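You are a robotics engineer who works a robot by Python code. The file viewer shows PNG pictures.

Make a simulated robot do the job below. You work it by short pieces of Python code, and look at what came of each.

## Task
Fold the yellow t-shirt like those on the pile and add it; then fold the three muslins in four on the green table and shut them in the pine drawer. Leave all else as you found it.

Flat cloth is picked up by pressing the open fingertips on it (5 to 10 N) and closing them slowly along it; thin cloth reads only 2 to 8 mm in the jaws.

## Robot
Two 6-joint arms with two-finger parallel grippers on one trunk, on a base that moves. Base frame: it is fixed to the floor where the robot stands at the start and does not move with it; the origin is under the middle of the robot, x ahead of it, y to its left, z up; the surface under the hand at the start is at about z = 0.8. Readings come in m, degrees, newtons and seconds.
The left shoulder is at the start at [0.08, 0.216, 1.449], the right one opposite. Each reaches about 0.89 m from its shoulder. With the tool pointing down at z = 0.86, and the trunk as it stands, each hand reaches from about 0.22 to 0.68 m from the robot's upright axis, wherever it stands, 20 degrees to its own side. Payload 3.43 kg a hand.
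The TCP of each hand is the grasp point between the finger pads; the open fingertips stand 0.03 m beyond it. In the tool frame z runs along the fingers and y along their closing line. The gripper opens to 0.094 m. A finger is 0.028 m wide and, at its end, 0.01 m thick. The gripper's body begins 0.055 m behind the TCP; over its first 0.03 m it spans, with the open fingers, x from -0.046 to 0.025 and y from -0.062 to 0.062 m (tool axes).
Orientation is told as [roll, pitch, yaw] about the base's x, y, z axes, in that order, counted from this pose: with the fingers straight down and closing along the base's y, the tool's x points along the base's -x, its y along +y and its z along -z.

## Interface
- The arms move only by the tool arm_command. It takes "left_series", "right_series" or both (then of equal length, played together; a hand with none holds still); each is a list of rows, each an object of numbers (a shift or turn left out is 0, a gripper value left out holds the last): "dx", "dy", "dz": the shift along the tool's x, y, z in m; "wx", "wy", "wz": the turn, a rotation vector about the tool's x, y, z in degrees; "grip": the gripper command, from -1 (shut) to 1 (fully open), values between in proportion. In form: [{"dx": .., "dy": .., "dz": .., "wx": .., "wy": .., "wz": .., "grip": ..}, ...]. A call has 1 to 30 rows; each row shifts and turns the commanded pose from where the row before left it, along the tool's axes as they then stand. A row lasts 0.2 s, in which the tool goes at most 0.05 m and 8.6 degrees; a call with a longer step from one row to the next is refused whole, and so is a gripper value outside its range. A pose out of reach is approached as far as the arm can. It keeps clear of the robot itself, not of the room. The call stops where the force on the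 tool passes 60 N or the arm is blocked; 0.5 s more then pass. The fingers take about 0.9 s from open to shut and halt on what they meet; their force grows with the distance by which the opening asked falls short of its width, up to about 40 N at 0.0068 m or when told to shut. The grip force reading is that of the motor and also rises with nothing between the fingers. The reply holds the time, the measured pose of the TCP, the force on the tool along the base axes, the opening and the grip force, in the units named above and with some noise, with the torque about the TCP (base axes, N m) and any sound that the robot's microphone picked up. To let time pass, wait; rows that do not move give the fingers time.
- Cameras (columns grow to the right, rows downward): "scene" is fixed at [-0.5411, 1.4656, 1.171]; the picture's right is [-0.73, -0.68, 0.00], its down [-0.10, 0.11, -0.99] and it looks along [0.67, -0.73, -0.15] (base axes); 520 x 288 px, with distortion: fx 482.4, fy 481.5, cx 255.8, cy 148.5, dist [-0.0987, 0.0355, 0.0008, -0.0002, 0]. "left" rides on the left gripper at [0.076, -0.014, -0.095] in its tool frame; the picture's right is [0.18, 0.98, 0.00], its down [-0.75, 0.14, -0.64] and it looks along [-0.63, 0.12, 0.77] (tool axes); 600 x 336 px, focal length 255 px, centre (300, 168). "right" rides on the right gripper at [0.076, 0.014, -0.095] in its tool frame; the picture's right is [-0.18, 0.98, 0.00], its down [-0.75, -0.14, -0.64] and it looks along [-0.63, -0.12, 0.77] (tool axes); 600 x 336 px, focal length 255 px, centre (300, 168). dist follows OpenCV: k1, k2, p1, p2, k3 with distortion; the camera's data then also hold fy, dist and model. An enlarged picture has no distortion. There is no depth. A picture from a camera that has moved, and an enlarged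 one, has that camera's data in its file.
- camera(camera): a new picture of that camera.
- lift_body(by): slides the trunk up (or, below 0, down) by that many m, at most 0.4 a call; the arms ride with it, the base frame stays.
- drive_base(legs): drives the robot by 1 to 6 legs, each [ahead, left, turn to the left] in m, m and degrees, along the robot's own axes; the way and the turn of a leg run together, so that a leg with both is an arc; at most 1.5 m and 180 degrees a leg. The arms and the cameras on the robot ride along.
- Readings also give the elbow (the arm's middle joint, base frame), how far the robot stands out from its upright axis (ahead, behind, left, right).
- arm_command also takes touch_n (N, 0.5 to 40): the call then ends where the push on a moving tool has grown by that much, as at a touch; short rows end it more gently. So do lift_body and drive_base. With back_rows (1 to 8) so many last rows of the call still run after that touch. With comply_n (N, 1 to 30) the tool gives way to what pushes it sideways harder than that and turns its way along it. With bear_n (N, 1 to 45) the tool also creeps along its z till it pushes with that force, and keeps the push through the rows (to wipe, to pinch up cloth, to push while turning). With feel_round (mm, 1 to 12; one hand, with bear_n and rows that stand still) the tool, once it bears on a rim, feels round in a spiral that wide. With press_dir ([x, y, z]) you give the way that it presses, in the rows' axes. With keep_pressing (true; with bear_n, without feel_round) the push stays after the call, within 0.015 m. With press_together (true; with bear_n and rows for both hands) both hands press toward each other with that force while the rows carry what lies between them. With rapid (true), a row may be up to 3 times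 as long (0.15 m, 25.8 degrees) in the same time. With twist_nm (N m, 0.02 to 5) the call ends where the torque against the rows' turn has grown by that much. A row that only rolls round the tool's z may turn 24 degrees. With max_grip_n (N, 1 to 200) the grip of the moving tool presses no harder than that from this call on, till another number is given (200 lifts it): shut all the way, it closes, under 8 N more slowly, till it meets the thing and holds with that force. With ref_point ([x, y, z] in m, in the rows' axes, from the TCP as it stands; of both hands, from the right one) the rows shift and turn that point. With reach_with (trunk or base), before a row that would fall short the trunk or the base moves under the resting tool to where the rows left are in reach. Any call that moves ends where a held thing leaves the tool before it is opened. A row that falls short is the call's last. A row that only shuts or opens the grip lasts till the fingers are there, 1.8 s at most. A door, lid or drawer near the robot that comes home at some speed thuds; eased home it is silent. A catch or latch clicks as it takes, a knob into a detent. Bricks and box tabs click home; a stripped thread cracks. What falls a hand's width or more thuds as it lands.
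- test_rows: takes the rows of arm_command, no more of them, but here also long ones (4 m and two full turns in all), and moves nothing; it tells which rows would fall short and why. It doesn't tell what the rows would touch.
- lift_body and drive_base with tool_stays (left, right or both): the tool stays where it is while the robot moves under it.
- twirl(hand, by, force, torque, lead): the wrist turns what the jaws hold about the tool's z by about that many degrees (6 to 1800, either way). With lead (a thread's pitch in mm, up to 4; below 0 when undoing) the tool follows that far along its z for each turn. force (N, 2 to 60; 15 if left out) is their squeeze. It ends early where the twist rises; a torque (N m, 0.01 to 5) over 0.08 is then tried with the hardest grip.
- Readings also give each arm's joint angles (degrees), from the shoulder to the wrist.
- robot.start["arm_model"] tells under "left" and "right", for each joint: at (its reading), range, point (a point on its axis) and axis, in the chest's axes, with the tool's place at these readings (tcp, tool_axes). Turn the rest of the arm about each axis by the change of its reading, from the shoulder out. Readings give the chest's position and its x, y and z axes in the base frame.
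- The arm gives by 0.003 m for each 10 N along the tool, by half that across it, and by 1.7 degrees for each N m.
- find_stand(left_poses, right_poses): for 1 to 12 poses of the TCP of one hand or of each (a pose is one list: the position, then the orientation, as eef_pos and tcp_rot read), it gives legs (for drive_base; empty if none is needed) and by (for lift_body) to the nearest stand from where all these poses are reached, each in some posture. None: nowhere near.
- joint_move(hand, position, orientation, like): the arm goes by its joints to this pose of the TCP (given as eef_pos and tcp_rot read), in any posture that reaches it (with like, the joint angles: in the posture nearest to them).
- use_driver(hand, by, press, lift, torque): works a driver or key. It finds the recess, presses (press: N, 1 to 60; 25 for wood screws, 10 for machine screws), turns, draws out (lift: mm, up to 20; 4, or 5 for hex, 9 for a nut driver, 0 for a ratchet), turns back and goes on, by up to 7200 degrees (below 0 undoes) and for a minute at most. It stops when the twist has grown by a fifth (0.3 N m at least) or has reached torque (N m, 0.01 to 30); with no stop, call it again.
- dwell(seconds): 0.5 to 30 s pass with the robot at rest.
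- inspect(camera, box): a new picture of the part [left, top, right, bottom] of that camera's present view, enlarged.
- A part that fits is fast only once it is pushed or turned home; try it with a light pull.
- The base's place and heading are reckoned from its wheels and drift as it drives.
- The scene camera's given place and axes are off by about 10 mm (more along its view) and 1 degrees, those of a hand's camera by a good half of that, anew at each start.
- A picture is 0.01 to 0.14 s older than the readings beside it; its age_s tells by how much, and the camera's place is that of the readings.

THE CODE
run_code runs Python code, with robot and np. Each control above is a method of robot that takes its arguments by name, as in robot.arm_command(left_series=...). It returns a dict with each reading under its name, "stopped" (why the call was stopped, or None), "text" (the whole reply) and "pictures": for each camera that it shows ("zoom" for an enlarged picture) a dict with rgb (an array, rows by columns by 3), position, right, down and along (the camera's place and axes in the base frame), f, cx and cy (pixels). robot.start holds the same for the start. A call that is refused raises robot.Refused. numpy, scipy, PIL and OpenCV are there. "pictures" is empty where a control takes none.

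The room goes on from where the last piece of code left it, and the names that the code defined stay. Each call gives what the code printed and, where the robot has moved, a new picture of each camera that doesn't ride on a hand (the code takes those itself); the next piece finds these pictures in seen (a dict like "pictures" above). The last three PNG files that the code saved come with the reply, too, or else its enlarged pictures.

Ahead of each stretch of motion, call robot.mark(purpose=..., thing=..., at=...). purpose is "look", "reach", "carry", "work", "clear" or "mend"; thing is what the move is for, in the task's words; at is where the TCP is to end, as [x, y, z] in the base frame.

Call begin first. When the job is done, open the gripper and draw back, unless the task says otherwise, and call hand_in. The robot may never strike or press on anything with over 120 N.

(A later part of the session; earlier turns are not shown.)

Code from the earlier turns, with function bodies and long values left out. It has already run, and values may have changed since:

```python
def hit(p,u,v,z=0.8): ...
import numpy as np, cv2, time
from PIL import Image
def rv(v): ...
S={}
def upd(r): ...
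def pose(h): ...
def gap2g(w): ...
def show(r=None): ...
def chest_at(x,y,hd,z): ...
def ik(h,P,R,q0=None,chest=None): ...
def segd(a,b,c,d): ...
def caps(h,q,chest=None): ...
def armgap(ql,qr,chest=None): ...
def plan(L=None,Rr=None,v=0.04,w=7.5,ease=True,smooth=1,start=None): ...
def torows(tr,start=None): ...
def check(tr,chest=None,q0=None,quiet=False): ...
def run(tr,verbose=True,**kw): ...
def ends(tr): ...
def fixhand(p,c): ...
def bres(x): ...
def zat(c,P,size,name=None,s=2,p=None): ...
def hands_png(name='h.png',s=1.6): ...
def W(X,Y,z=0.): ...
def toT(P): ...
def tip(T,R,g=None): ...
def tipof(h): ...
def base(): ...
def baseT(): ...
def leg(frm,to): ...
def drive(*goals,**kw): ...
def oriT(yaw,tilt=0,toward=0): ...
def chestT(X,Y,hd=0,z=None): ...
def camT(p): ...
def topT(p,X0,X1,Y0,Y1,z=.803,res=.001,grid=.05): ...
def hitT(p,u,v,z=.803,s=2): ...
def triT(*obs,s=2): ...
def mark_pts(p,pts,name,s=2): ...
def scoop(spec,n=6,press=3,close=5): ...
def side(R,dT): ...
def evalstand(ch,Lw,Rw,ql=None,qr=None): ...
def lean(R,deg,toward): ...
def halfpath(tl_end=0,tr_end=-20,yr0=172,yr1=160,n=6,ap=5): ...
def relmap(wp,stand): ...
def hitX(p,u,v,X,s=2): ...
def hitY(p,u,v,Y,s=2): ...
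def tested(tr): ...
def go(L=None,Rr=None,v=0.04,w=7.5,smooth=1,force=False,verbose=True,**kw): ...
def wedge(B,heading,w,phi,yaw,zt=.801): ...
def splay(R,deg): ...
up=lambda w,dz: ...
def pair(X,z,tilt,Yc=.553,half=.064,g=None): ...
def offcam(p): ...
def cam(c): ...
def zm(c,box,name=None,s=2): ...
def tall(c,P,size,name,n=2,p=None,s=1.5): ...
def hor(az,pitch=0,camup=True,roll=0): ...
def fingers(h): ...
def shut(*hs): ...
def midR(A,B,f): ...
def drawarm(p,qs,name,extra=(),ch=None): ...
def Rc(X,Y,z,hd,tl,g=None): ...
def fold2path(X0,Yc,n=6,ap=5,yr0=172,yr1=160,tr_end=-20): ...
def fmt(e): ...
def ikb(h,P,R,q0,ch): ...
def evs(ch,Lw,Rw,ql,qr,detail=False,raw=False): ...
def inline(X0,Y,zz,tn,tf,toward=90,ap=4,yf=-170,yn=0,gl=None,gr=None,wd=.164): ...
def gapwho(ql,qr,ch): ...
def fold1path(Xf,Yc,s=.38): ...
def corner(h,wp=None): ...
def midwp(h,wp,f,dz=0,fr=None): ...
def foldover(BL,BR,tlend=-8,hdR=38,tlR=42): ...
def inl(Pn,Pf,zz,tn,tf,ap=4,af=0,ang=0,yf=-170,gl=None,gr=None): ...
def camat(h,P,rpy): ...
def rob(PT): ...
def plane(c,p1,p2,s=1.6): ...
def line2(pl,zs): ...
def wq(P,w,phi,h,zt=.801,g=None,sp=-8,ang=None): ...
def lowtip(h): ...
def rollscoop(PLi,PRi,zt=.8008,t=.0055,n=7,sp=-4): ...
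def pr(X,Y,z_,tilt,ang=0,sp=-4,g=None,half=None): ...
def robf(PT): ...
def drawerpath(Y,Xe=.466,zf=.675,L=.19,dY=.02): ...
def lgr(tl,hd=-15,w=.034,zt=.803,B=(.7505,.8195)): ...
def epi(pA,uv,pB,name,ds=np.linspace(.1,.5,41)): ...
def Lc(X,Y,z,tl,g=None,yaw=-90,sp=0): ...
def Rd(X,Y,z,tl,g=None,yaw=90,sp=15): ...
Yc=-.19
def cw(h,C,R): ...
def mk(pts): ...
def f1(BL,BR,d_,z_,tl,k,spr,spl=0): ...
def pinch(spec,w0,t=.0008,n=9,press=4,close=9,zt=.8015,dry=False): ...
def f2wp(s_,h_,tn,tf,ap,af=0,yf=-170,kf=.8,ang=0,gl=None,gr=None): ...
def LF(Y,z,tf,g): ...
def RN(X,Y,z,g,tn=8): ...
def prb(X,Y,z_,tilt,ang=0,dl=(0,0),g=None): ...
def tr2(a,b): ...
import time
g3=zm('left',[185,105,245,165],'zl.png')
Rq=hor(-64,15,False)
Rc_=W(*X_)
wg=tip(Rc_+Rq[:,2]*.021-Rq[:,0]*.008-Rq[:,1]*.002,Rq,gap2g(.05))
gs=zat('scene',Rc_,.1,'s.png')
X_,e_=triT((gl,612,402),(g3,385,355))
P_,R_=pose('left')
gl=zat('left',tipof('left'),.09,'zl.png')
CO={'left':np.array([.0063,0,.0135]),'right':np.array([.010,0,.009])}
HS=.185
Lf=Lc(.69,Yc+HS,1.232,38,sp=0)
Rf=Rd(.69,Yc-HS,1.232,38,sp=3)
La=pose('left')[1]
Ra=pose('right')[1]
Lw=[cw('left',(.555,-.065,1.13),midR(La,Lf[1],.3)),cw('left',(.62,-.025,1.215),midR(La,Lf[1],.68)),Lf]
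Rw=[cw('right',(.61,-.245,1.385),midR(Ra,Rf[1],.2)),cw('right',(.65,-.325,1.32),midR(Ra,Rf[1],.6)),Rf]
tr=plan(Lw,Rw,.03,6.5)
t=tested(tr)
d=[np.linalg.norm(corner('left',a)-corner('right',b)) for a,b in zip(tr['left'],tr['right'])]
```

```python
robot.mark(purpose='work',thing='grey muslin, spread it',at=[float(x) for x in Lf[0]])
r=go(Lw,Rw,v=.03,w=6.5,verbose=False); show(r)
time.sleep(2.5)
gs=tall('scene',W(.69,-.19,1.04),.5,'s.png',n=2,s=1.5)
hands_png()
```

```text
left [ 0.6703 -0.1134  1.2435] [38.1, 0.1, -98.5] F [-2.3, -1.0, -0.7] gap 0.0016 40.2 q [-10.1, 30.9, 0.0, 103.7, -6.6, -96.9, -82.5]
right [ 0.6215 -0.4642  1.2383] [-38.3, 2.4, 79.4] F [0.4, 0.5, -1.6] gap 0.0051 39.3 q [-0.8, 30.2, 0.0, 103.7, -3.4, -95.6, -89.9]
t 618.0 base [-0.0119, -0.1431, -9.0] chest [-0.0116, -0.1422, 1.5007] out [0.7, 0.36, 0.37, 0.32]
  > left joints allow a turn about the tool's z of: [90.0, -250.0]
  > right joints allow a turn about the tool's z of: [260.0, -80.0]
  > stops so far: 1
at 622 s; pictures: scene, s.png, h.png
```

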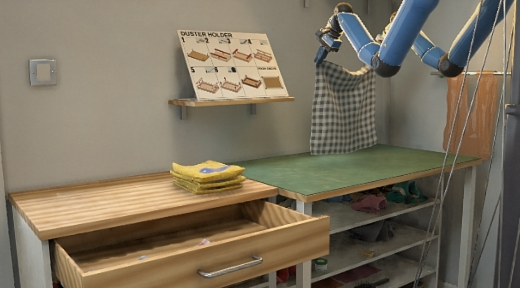

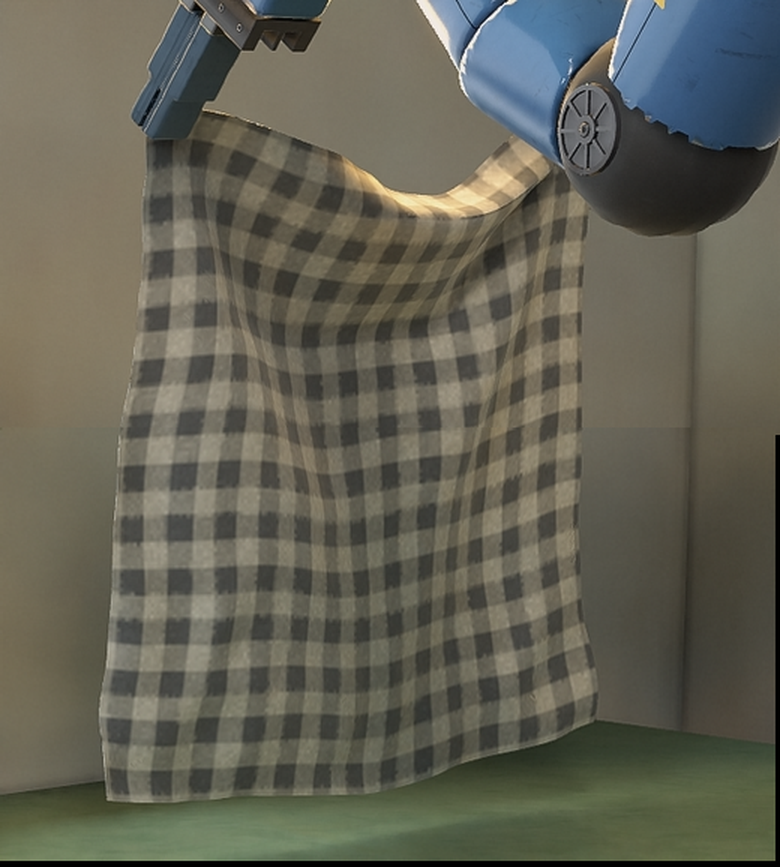

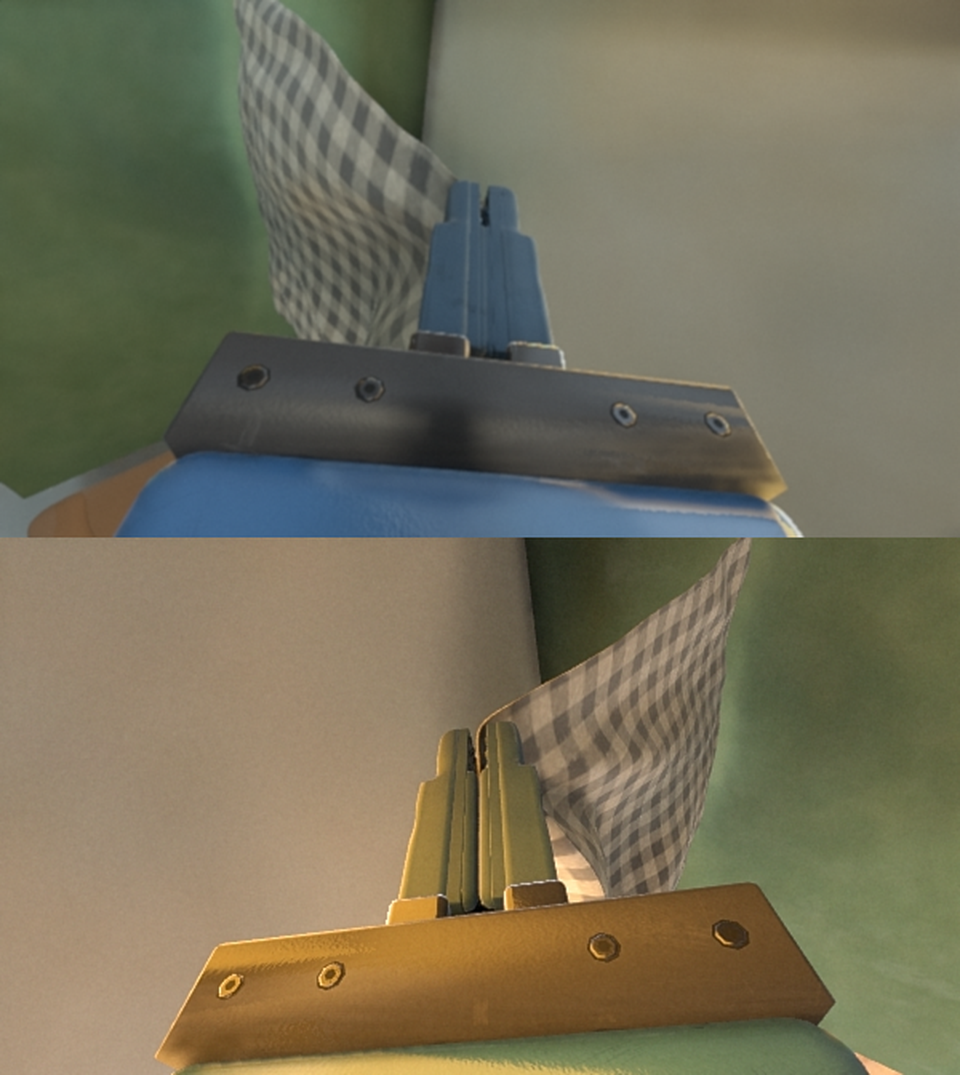

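```python
pl=cam('left');pr_=cam('right')
print(tr2((gs,107/1.5,800/1.5),(pr_,685/1.6,(890-537.6)/1.6)))
print([hitY(gs,107,800,Y,s=1.5).round(3) for Y in(0,-.01,.01)],[hitX(gs,597,720,X,s=1.5).round(3) for X in(.69,.70,.71)])
print(tr2((gs,597/1.5,720/1.5),(pl,277/1.6,305/1.6)))
print('top sag',[hitY(gs,420,195,Y,s=1.5).round(3) for Y in(-.17,-.19,-.21)])
print(toT(corner('left')),toT(corner('right')))
```

```text
(array([0.695, 0.048, 0.856]), array([0.0146, 0.0146]))
[array([0.731, 0.   , 0.837]), array([ 0.741, -0.01 ,  0.834]), array([0.72 , 0.01 , 0.839])] [array([ 0.69 , -0.382,  0.852]), array([ 0.7  , -0.394,  0.85 ]), array([ 0.71 , -0.406,  0.848])]
(array([ 0.701, -0.396,  0.85 ]), array([0.0005, 0.0005]))
top sag [array([ 0.654, -0.17 ,  1.18 ]), array([ 0.672, -0.19 ,  1.18 ]), array([ 0.69, -0.21,  1.18])]
[ 0.688  -0.0044  1.2329] [ 0.6898 -0.3753  1.2317]
at 627 s; pictures: none, as the robot has not moved
```

```python
HS=.192
def mk(pts): return [Lc(X,Yc+HS,z_,a_,sp=s_) for X,z_,a_,s_ in pts],[Rd(X,Yc-HS,z_,a_,sp=s_) for X,z_,a_,s_ in pts]
dwn=[(.687,1.21,36,3),(.635,1.18,33,6),(.545,1.153,32,10),(.45,1.126,31,13),(.38,1.07,28,13),(.335,1.02,22,10),(.305,.96,13,6)]
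Lw,Rw=mk(dwn)
tr=plan(Lw,Rw,.03,6.5); ok,_=check(tr); t=tested(tr); print(t)
if ok and 'short' not in t:
    robot.mark(purpose='work',thing='grey muslin, lay it on the green table',at=[float(x) for x in Lw[-1][0]])
    r=run(tr,False); show(r)
    gs=zat('scene',W(.48,-.19,.87),.26,'s.png')
    hands_png()
```

```text
left rows 18 bad [] err [0. 0.] qmin [ -34.  -26.    0.  103.  -26. -104.  -82.] qmax [-11.  29.   0. 134.  -9. -91. -58.] step 4.0 lowest link 1.037
right rows 18 bad [] err [0. 0.] qmin [ -10.  -30.    0.  104.  -17. -100.  -90.] qmax [ -0.  28.   0. 138.  -4. -83. -81.] step 5.0 lowest link 1.032
arm gap 0.171 at 10
every row is in reach
left [ 0.297  -0.0513  0.9727] [12.9, 5.6, -97.2] F [-0.8, -1.3, 0.7] gap 0.0016 40.0 q [-30.8, -26.1, 0.0, 125.0, -11.6, -90.9, -59.0]
right [ 0.2419 -0.412   0.9707] [-12.8, 6.0, 79.6] F [0.1, -0.5, -0.5] gap 0.0051 39.9 q [-3.6, -30.4, 0.0, 127.1, -7.0, -84.4, -85.7]
t 635.2 base [-0.0119, -0.1431, -9.0] chest [-0.0119, -0.142, 1.5007] out [0.33, 0.36, 0.37, 0.32]
  > left joints allow a turn about the tool's z of: [110.0, -230.0]
  > right joints allow a turn about the tool's z of: [250.0, -80.0]
  > stops so far: 1
at 637 s; pictures: scene, s.png, h.png
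```

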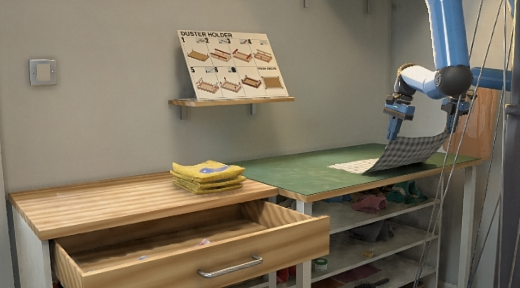

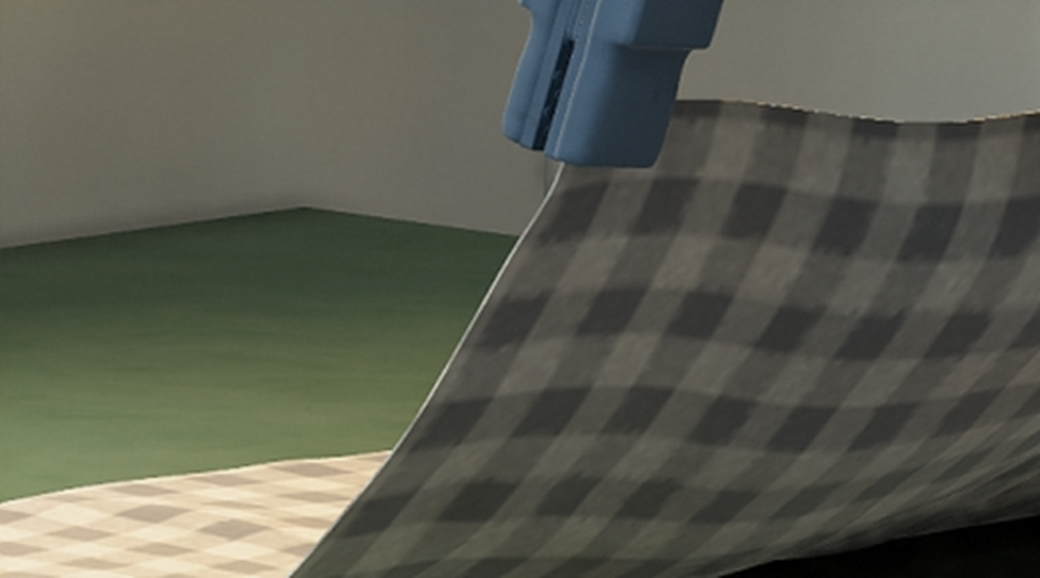

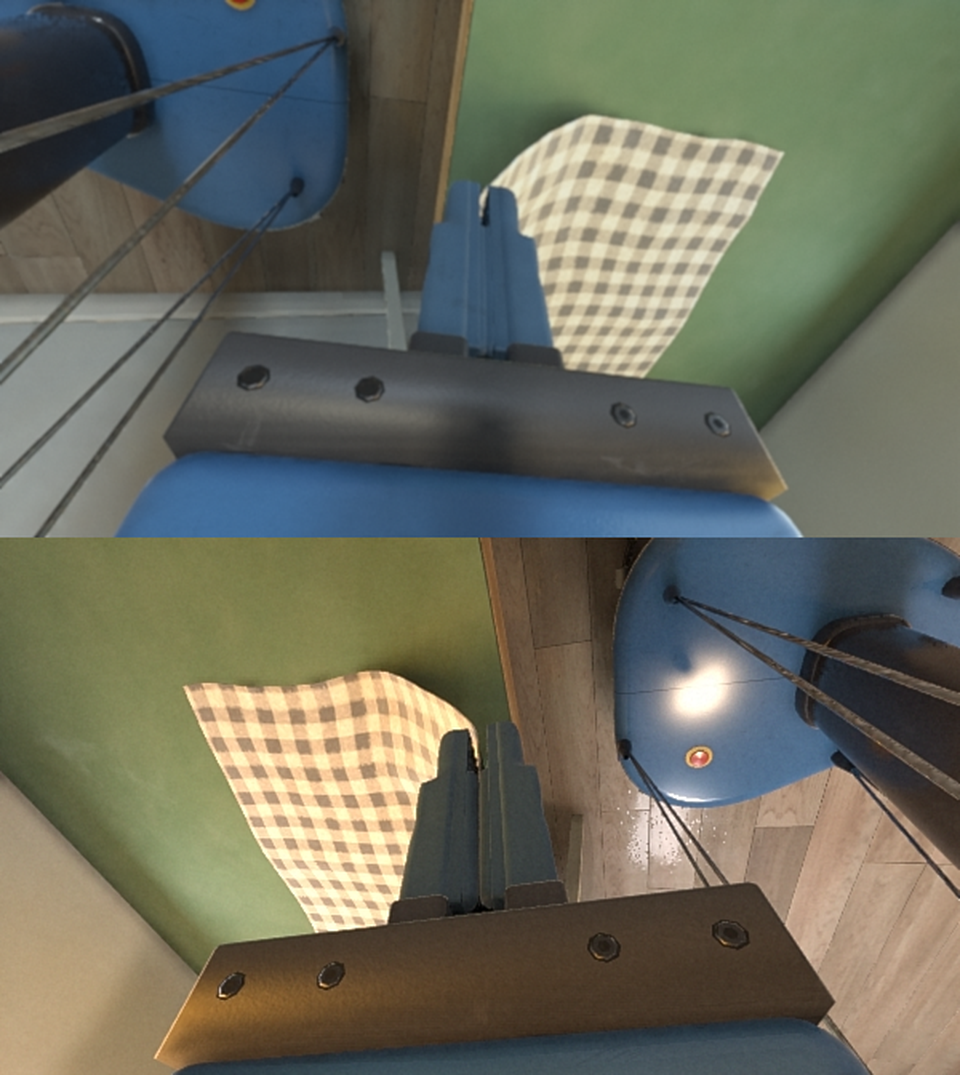

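```python
pl=cam('left');pr_=cam('right')
a=topT(pl,.36,.70,-.44,.06,z=.803,res=.0008,grid=.02); b=topT(pr_,.36,.70,-.44,.06,z=.803,res=.0008,grid=.02)
Image.fromarray(np.hstack([a,b])).save('t.png')
print(toT(hit(pl,784/1.6,153/1.6,.803)),toT(hit(pr_,183/1.6,(686-537.6)/1.6,.803)))
gs=zat('scene',W(.55,-.1,.82),.2,'s.png')
```

```text
[0.6194 0.0023 0.803 ] [ 0.6032 -0.388   0.803 ]
at 642 s; pictures: t.png, s.png
```

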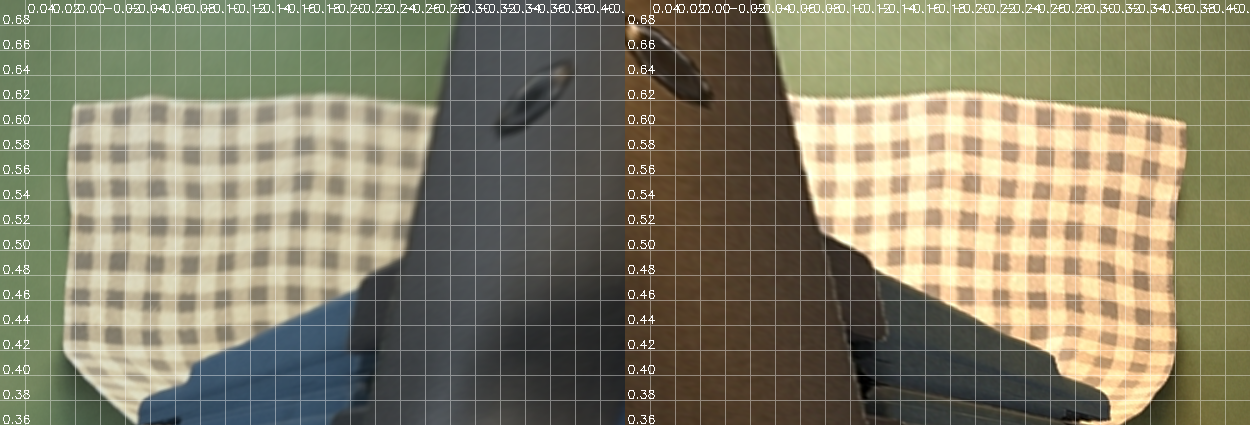

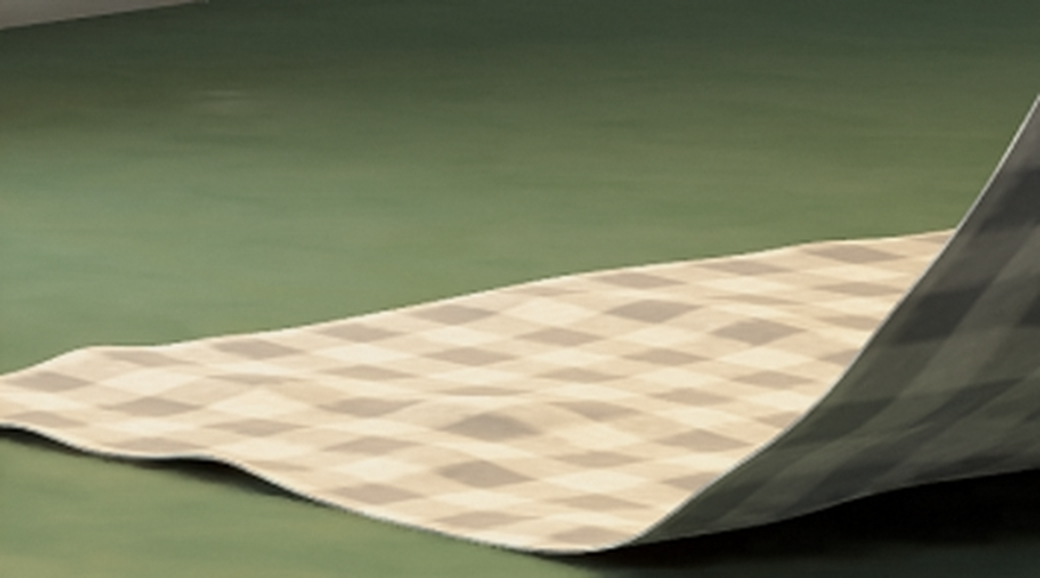

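```python
BL=np.array([.619,.002]);BR=np.array([.606,-.386])
wA=f1(BL,BR,.235,.99,10,.1,3,3)
wB=[f1(BL,BR,*a) for a in [(.16,.908,6,.4,2,2),(.085,.884,2,.7,1,1),(.04,.852,-3,1,0,0),(.019,.829,-5,1,0,0)]]
ql=np.array(S['left_joint angles']);qr=np.array(S['right_joint angles']); b=baseT()
print(evs(chestT(*b),[wA[0]],[wA[1]],ql,qr,detail=True))
for zc in (1.42,1.40): print(evs(chestT(b[0],b[1],b[2],zc),[w[0] for w in wB],[w[1] for w in wB],ql,qr,detail=True))
```

```text
[[   0.       0.       0.246  -19.     -13.     121.      -6.    -100.     -72.       0.     -17.     124.      -3.     -97.     -91.   ]]
e[0. 0.] gap0.246@0 elb[121. 124.] wr[-100.  -97.] roll[72. 91.]
[[   0.       0.       0.254  -13.       1.     108.      -3.    -103.     -77.       1.      -2.     111.      -2.    -102.     -92.   ]
 [   0.       0.       0.263  -10.      14.      87.      -1.     -99.     -80.       1.      11.      90.      -1.    -100.     -92.   ]
 [   0.       0.       0.272   -8.      25.      65.       0.     -93.     -81.       2.      22.      69.      -0.     -94.     -92.   ]
 [   0.       0.       0.272   -8.      33.      48.       1.     -86.     -82.       2.      29.      54.      -0.     -88.     -92.   ]]
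e[0. 0.] gap0.254@0 elb[48. 54.] wr[-103. -102.] roll[82. 92.]
[[   0.       0.       0.254  -13.       2.     111.      -4.    -107.     -77.       1.      -2.     114.      -2.    -106.     -92.   ]
 [   0.       0.       0.263  -10.      14.      90.      -1.    -103.     -80.       1.      12.      94.      -1.    -103.     -92.   ]
 [   0.       0.       0.272   -8.      25.      69.       0.     -97.     -81.       2.      22.      73.      -0.     -98.     -92.   ]
 [   0.       0.       0.272   -8.      31.      54.       1.     -90.     -82.       2.      28.      59.      -0.     -92.     -92.   ]]
e[0. 0.] gap0.254@0 elb[54. 59.] wr[-107. -106.] roll[82. 92.]
at 642 s; pictures: none, as the robot has not moved
```

```python
robot.mark(purpose='work',thing='grey muslin, first fold',at=[float(x) for x in wB[-1][0][0]])
r=go([wA[0]],[wA[1]],v=.03,verbose=False)
r=upd(robot.lift_body(by=-.08)); print(r['stopped'])
r=go([w[0] for w in wB],[w[1] for w in wB],v=.025)
print(toT(corner('left')),toT(corner('right')))
gs=zat('scene',W(.55,-.12,.82),.2,'s.png')
hands_png()
```

```text
None
left rows 11 bad [] err [0. 0.] qmin [ -17.   -8.    0.   48.   -5. -103.  -82.] qmax [ -8.  33.   0. 117.   1. -85. -74.] step 11.0 lowest link 0.91
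right rows 11 bad [] err [0. 0.] qmin [   1.  -12.    0.   54.   -2. -102.  -92.] qmax [  2.  29.   0. 120.  -0. -88. -91.] step 10.0 lowest link 0.908
arm gap 0.248 at 0
left [ 0.5927 -0.0946  0.8435] [-4.6, -0.1, -98.7] F [0.0, -1.1, 0.8] gap 0.0016 40.0 q [-8.0, 31.9, 0.0, 49.4, 0.8, -85.8, -81.8]
right [ 0.5222 -0.4603  0.8384] [5.1, -0.1, 81.4] F [0.0, 0.4, -0.5] gap 0.0047 40.4 q [1.7, 28.5, 0.0, 54.2, -0.1, -87.7, -92.1]
t 648.4 base [-0.0119, -0.1431, -9.0] chest [-0.0119, -0.142, 1.4208] out [0.65, 0.36, 0.37, 0.34]
  > left joints allow a turn about the tool's z of: [90.0, -250.0]
  > right joints allow a turn about the tool's z of: [260.0, -80.0]
  > stops so far: 1
wall 19.1
[0.5991 0.0024 0.83  ] [ 0.585  -0.386   0.8294]
at 650 s; pictures: scene, s.png, h.png
```

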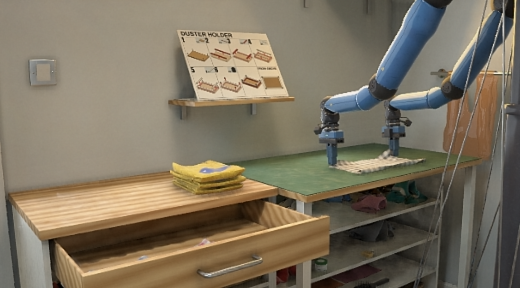

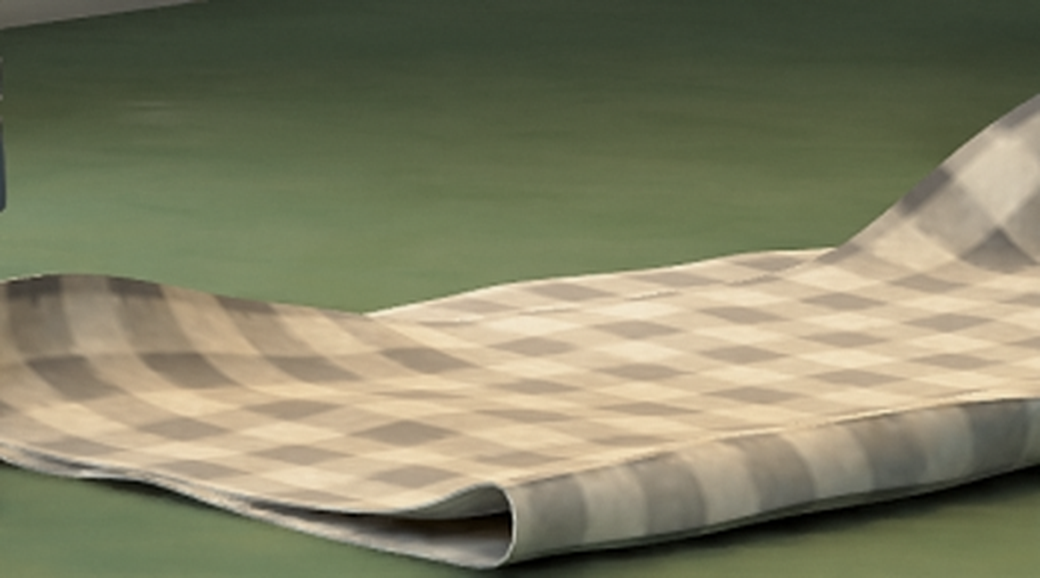

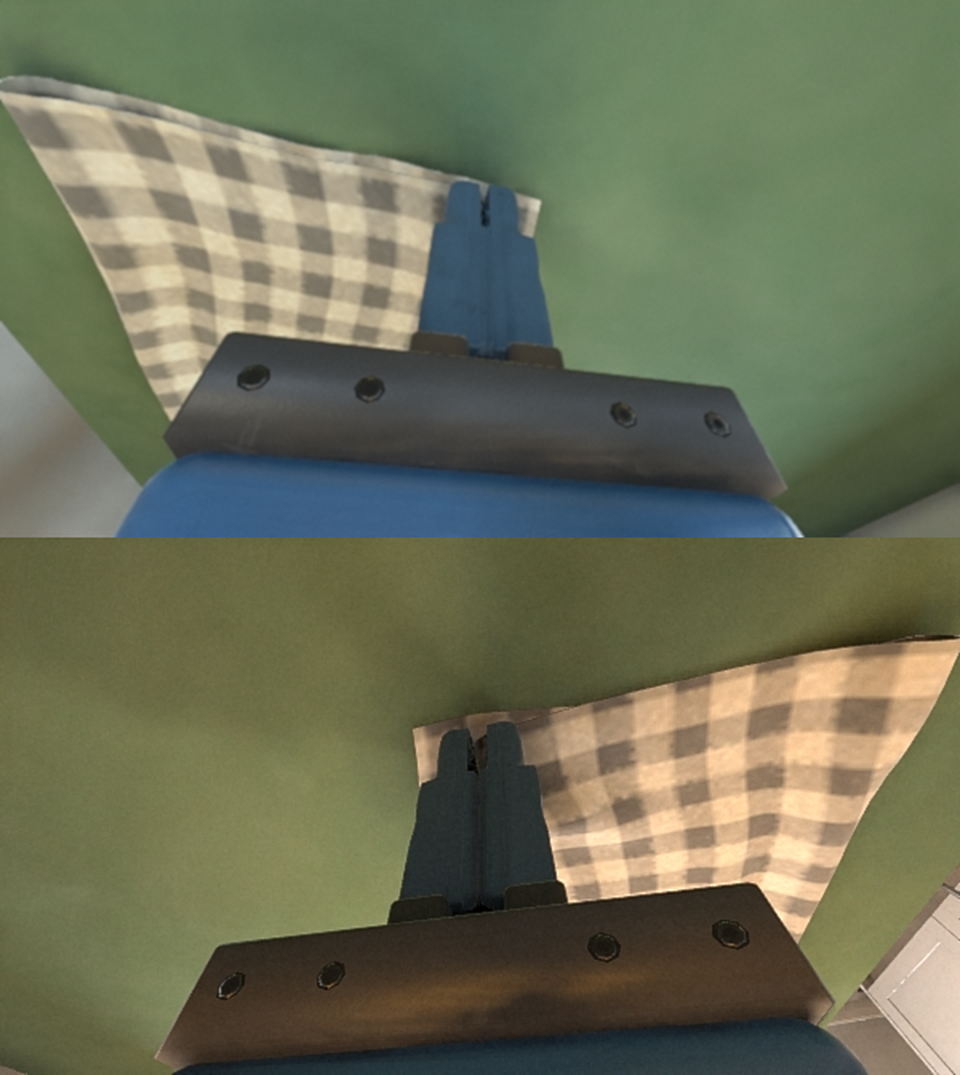

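```python
g=gap2g(.022)
def sh(w,dX,dz,g): return (w[0]+W(dX,0,dz),w[1],g)
l,r_=wB[-1]
ST2=(.09,-.145,-30)
hv=inl((.425,-.378),(.585,-.372),.905,1,.5,ap=6,af=0,ang=-3,yf=-168,gl=gap2g(.07),gr=gap2g(.058))
hv=[relmap(w,ST2) for w in hv]
print([toT(w[0]).round(3) for w in hv])
Lw=[sh(l,.026,.003,g),sh(l,.024,.04,g),tip(W(.60,-.03,.895),midR(l[1],hv[0][1],.35),gap2g(.04)),hv[0]]
Rw=[sh(r_,.026,.003,g),sh(r_,.024,.04,g),tip(W(.55,-.33,.895),midR(r_[1],hv[1][1],.4),gap2g(.04)),hv[1]]
robot.mark(purpose='clear',thing='grey muslin',at=[float(x) for x in Lw[1][0]])
r=go([sh(l,.0005,0,g),sh(l,.003,0,g)],[sh(r_,.0005,0,g),sh(r_,.003,0,g)],v=.0016,verbose=False)
print(S['left_finger_gap'],S['right_finger_gap'])
r=go(Lw[:1],Rw[:1],v=.012,verbose=False)
tr=plan(Lw[1:],Rw[1:],.035,7.5); ok,_=check(tr); t=tested(tr); print(t)
if ok and 'short' not in t:
    robot.mark(purpose='reach',thing='right end of the grey muslin',at=[float(x) for x in W(.585,-.372,.93)])
    run(tr,False)
    gs=zat('scene',W(.52,-.16,.82),.24,'s.png')
    hands_png()
```

```text
[array([ 0.552, -0.095,  0.935]), array([ 0.414, -0.182,  0.935])]
0.0211 0.0218
left rows 12 bad [] err [0. 0.] qmin [ -20.   23.    0.   46.   -0. -104. -121.] qmax [ -8.  37.   0.  80.   1. -88. -83.] step 7.0 lowest link 0.941
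right rows 12 bad [] err [0. 0.] qmin [ -28.    0.    0.   54.    0. -106.  -90.] qmax [  1.  32.   0. 111.   4. -91.   2.] step 11.0 lowest link 0.939
arm gap 0.046 at 11
every row is in reach
at 656 s; pictures: scene, s.png, h.png
```

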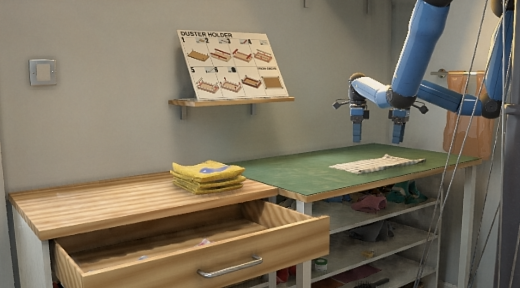

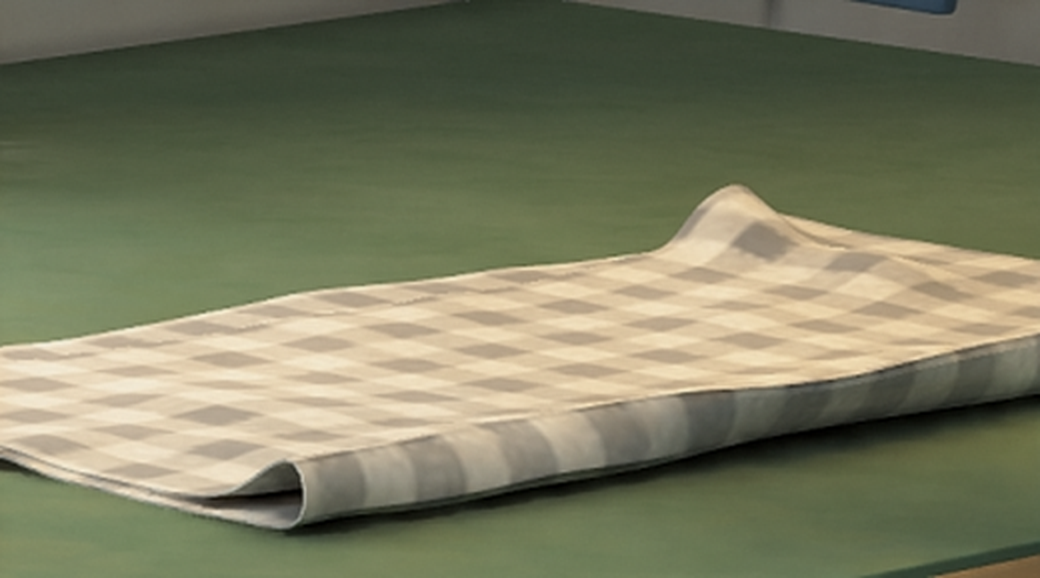

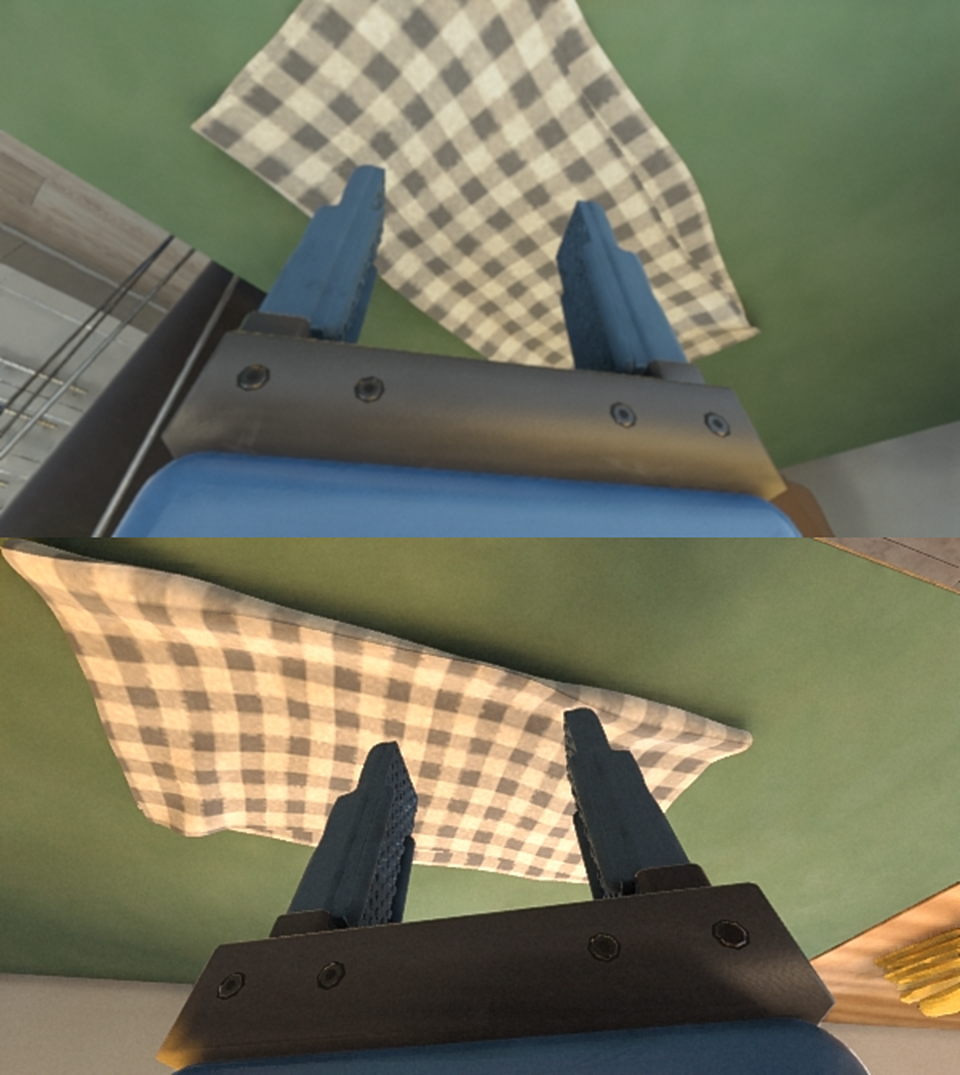

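```python
pl=cam('left');pr_=cam('right')
a=topT(pl,.36,.68,-.44,.06,z=.805,res=.0008,grid=.04); b=topT(pr_,.36,.68,-.44,.06,z=.805,res=.0008,grid=.04)
Image.fromarray(np.hstack([a,b])).save('t0.png')
r=drive(ST2); print(r['stopped'])
pl=cam('left');pr_=cam('right')
a=topT(pl,.38,.66,-.44,-.18,z=.805,res=.0004,grid=.02); b=topT(pr_,.38,.66,-.44,-.18,z=.805,res=.0004,grid=.02)
Image.fromarray(np.hstack([a,b])).save('t.png')
hands_png()
```

```text
left [ 0.5205 -0.4628  0.9342] [-0.9, 0.1, 179.8] F [-0.6, -1.5, 1.8] gap 0.0683 0.0 q [-20.0, 23.3, 0.0, 80.1, -0.5, -104.0, -121.1]
right [ 0.3594 -0.4424  0.9347] [1.2, -6.0, -12.2] F [-0.4, 0.5, -0.8] gap 0.0577 0.0 q [-28.2, 0.5, 0.0, 110.7, 1.1, -105.1, 1.5]
t 657.3 base [0.0702, -0.1557, -38.9] chest [0.0684, -0.1585, 1.4208] out [0.62, 0.4, 0.37, 0.37]
  > stops so far: 1
baseT [  0.0929  -0.1433 -30.2   ]
None
at 657 s; pictures: scene, t0.png, t.png, h.png
```

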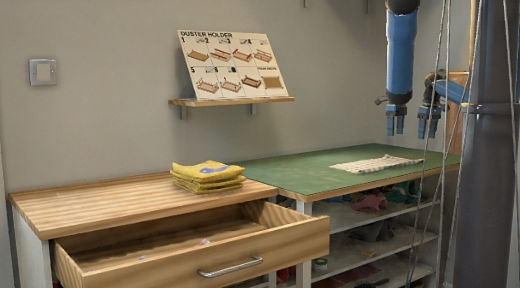

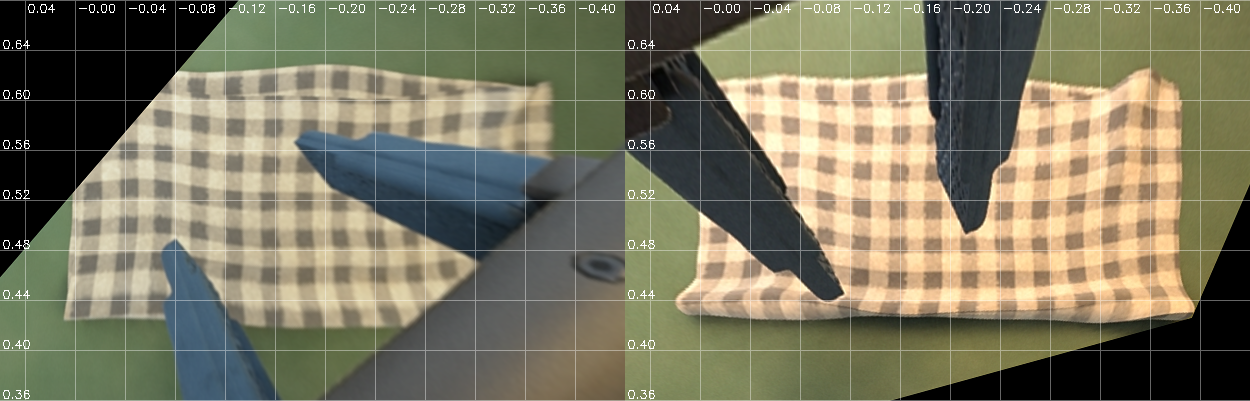

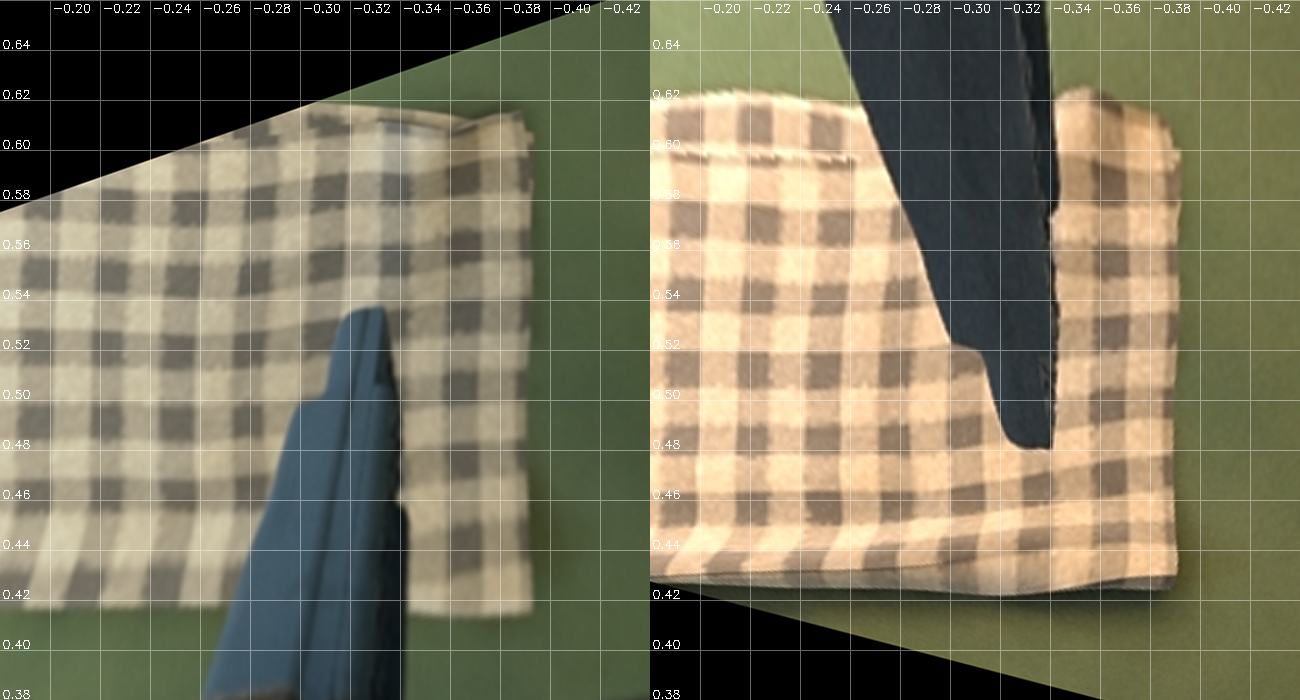

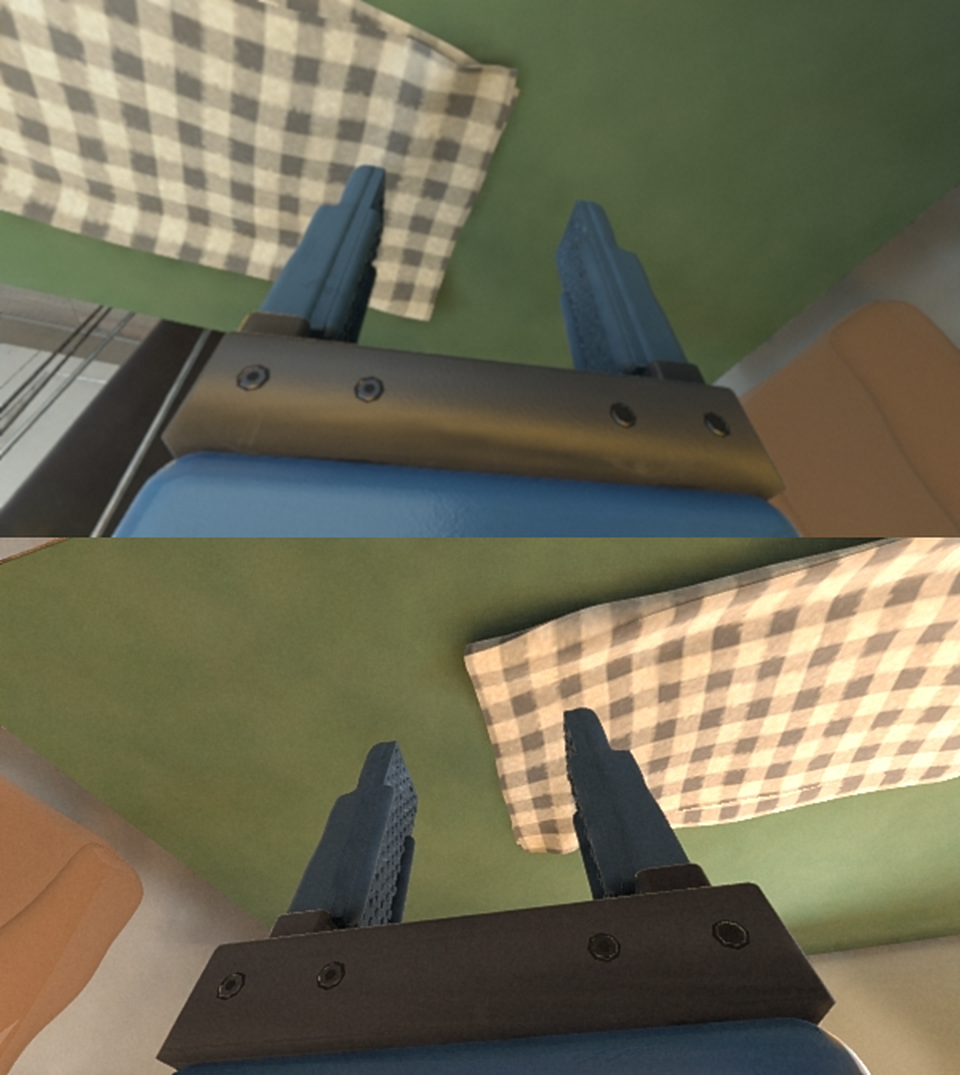

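```python
Rl=oriT(-171,0,90); Rn=lean(oriT(0,0,90),2,0)
spec={'left':((.592,-.339),Rl,(0,1)),'right':((.435,-.356),Rn,(0,1))}
tr=pinch(spec,.066,t=.001,dry=True)
wl=up(tr['left'][0],.003); wr=up(tr['right'][0],.003)
ok,_=check(tr); print(tested(tr))
robot.mark(purpose='reach',thing='right end of the grey muslin',at=[float(x) for x in wl[0]])
go([up(wl,.04),wl],[up(wr,.04),wr],verbose=False,v=.025)
r=pinch(spec,.066,t=.001)
print(toT(tipof('left')),lowtip('left'),toT(tipof('right')),lowtip('right'))
zl=zat('left',tipof('left'),.09,'zl.png'); zr=zat('right',tipof('right'),.09,'zr.png')
hands_png()
```

```text
left rows 14 bad [] err [0. 0.] qmin [ -18.   21.    0.   59.   -2.  -89. -123.] qmax [ -17.   25.    0.   64.   -0.  -84. -122.] step 1.0 lowest link 0.899
right rows 14 bad [] err [0. 0.] qmin [-31.   3.   0.  89.   1. -90.  -3.] qmax [-27.   3.   0.  89.   3. -90.   0.] step 1.0 lowest link 0.899
arm gap 0.037 at 12
every row is in reach
left [ 0.5341 -0.4319  0.8313] [-2.7, 0.0, -180.0] F [-1.0, -5.7, 7.6] gap 0.0059 5.0 q [-17.0, 21.8, 0.0, 63.5, -1.5, -87.6, -123.8]
right [ 0.3753 -0.4234  0.8318] [2.9, -1.8, -8.6] F [-1.4, -6.8, 9.4] gap 0.0078 31.1 q [-30.4, 3.7, 0.0, 88.4, 2.9, -90.4, -0.1]
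t 662.5 base [0.0702, -0.1558, -38.9] chest [0.066, -0.1579, 1.4208] out [0.61, 0.4, 0.37, 0.37]
  > left joints allow a turn about the tool's z of: [40.0, -290.0]
  > right joints allow a turn about the tool's z of: [170.0, -170.0]
  > stops so far: 1
wall 16.2
[ 0.5931 -0.3447  0.8013] [0.8015, 0.8008] [ 0.436  -0.3602  0.8019] [0.8009, 0.8017]
at 663 s; pictures: scene, zl.png, zr.png, h.png
```

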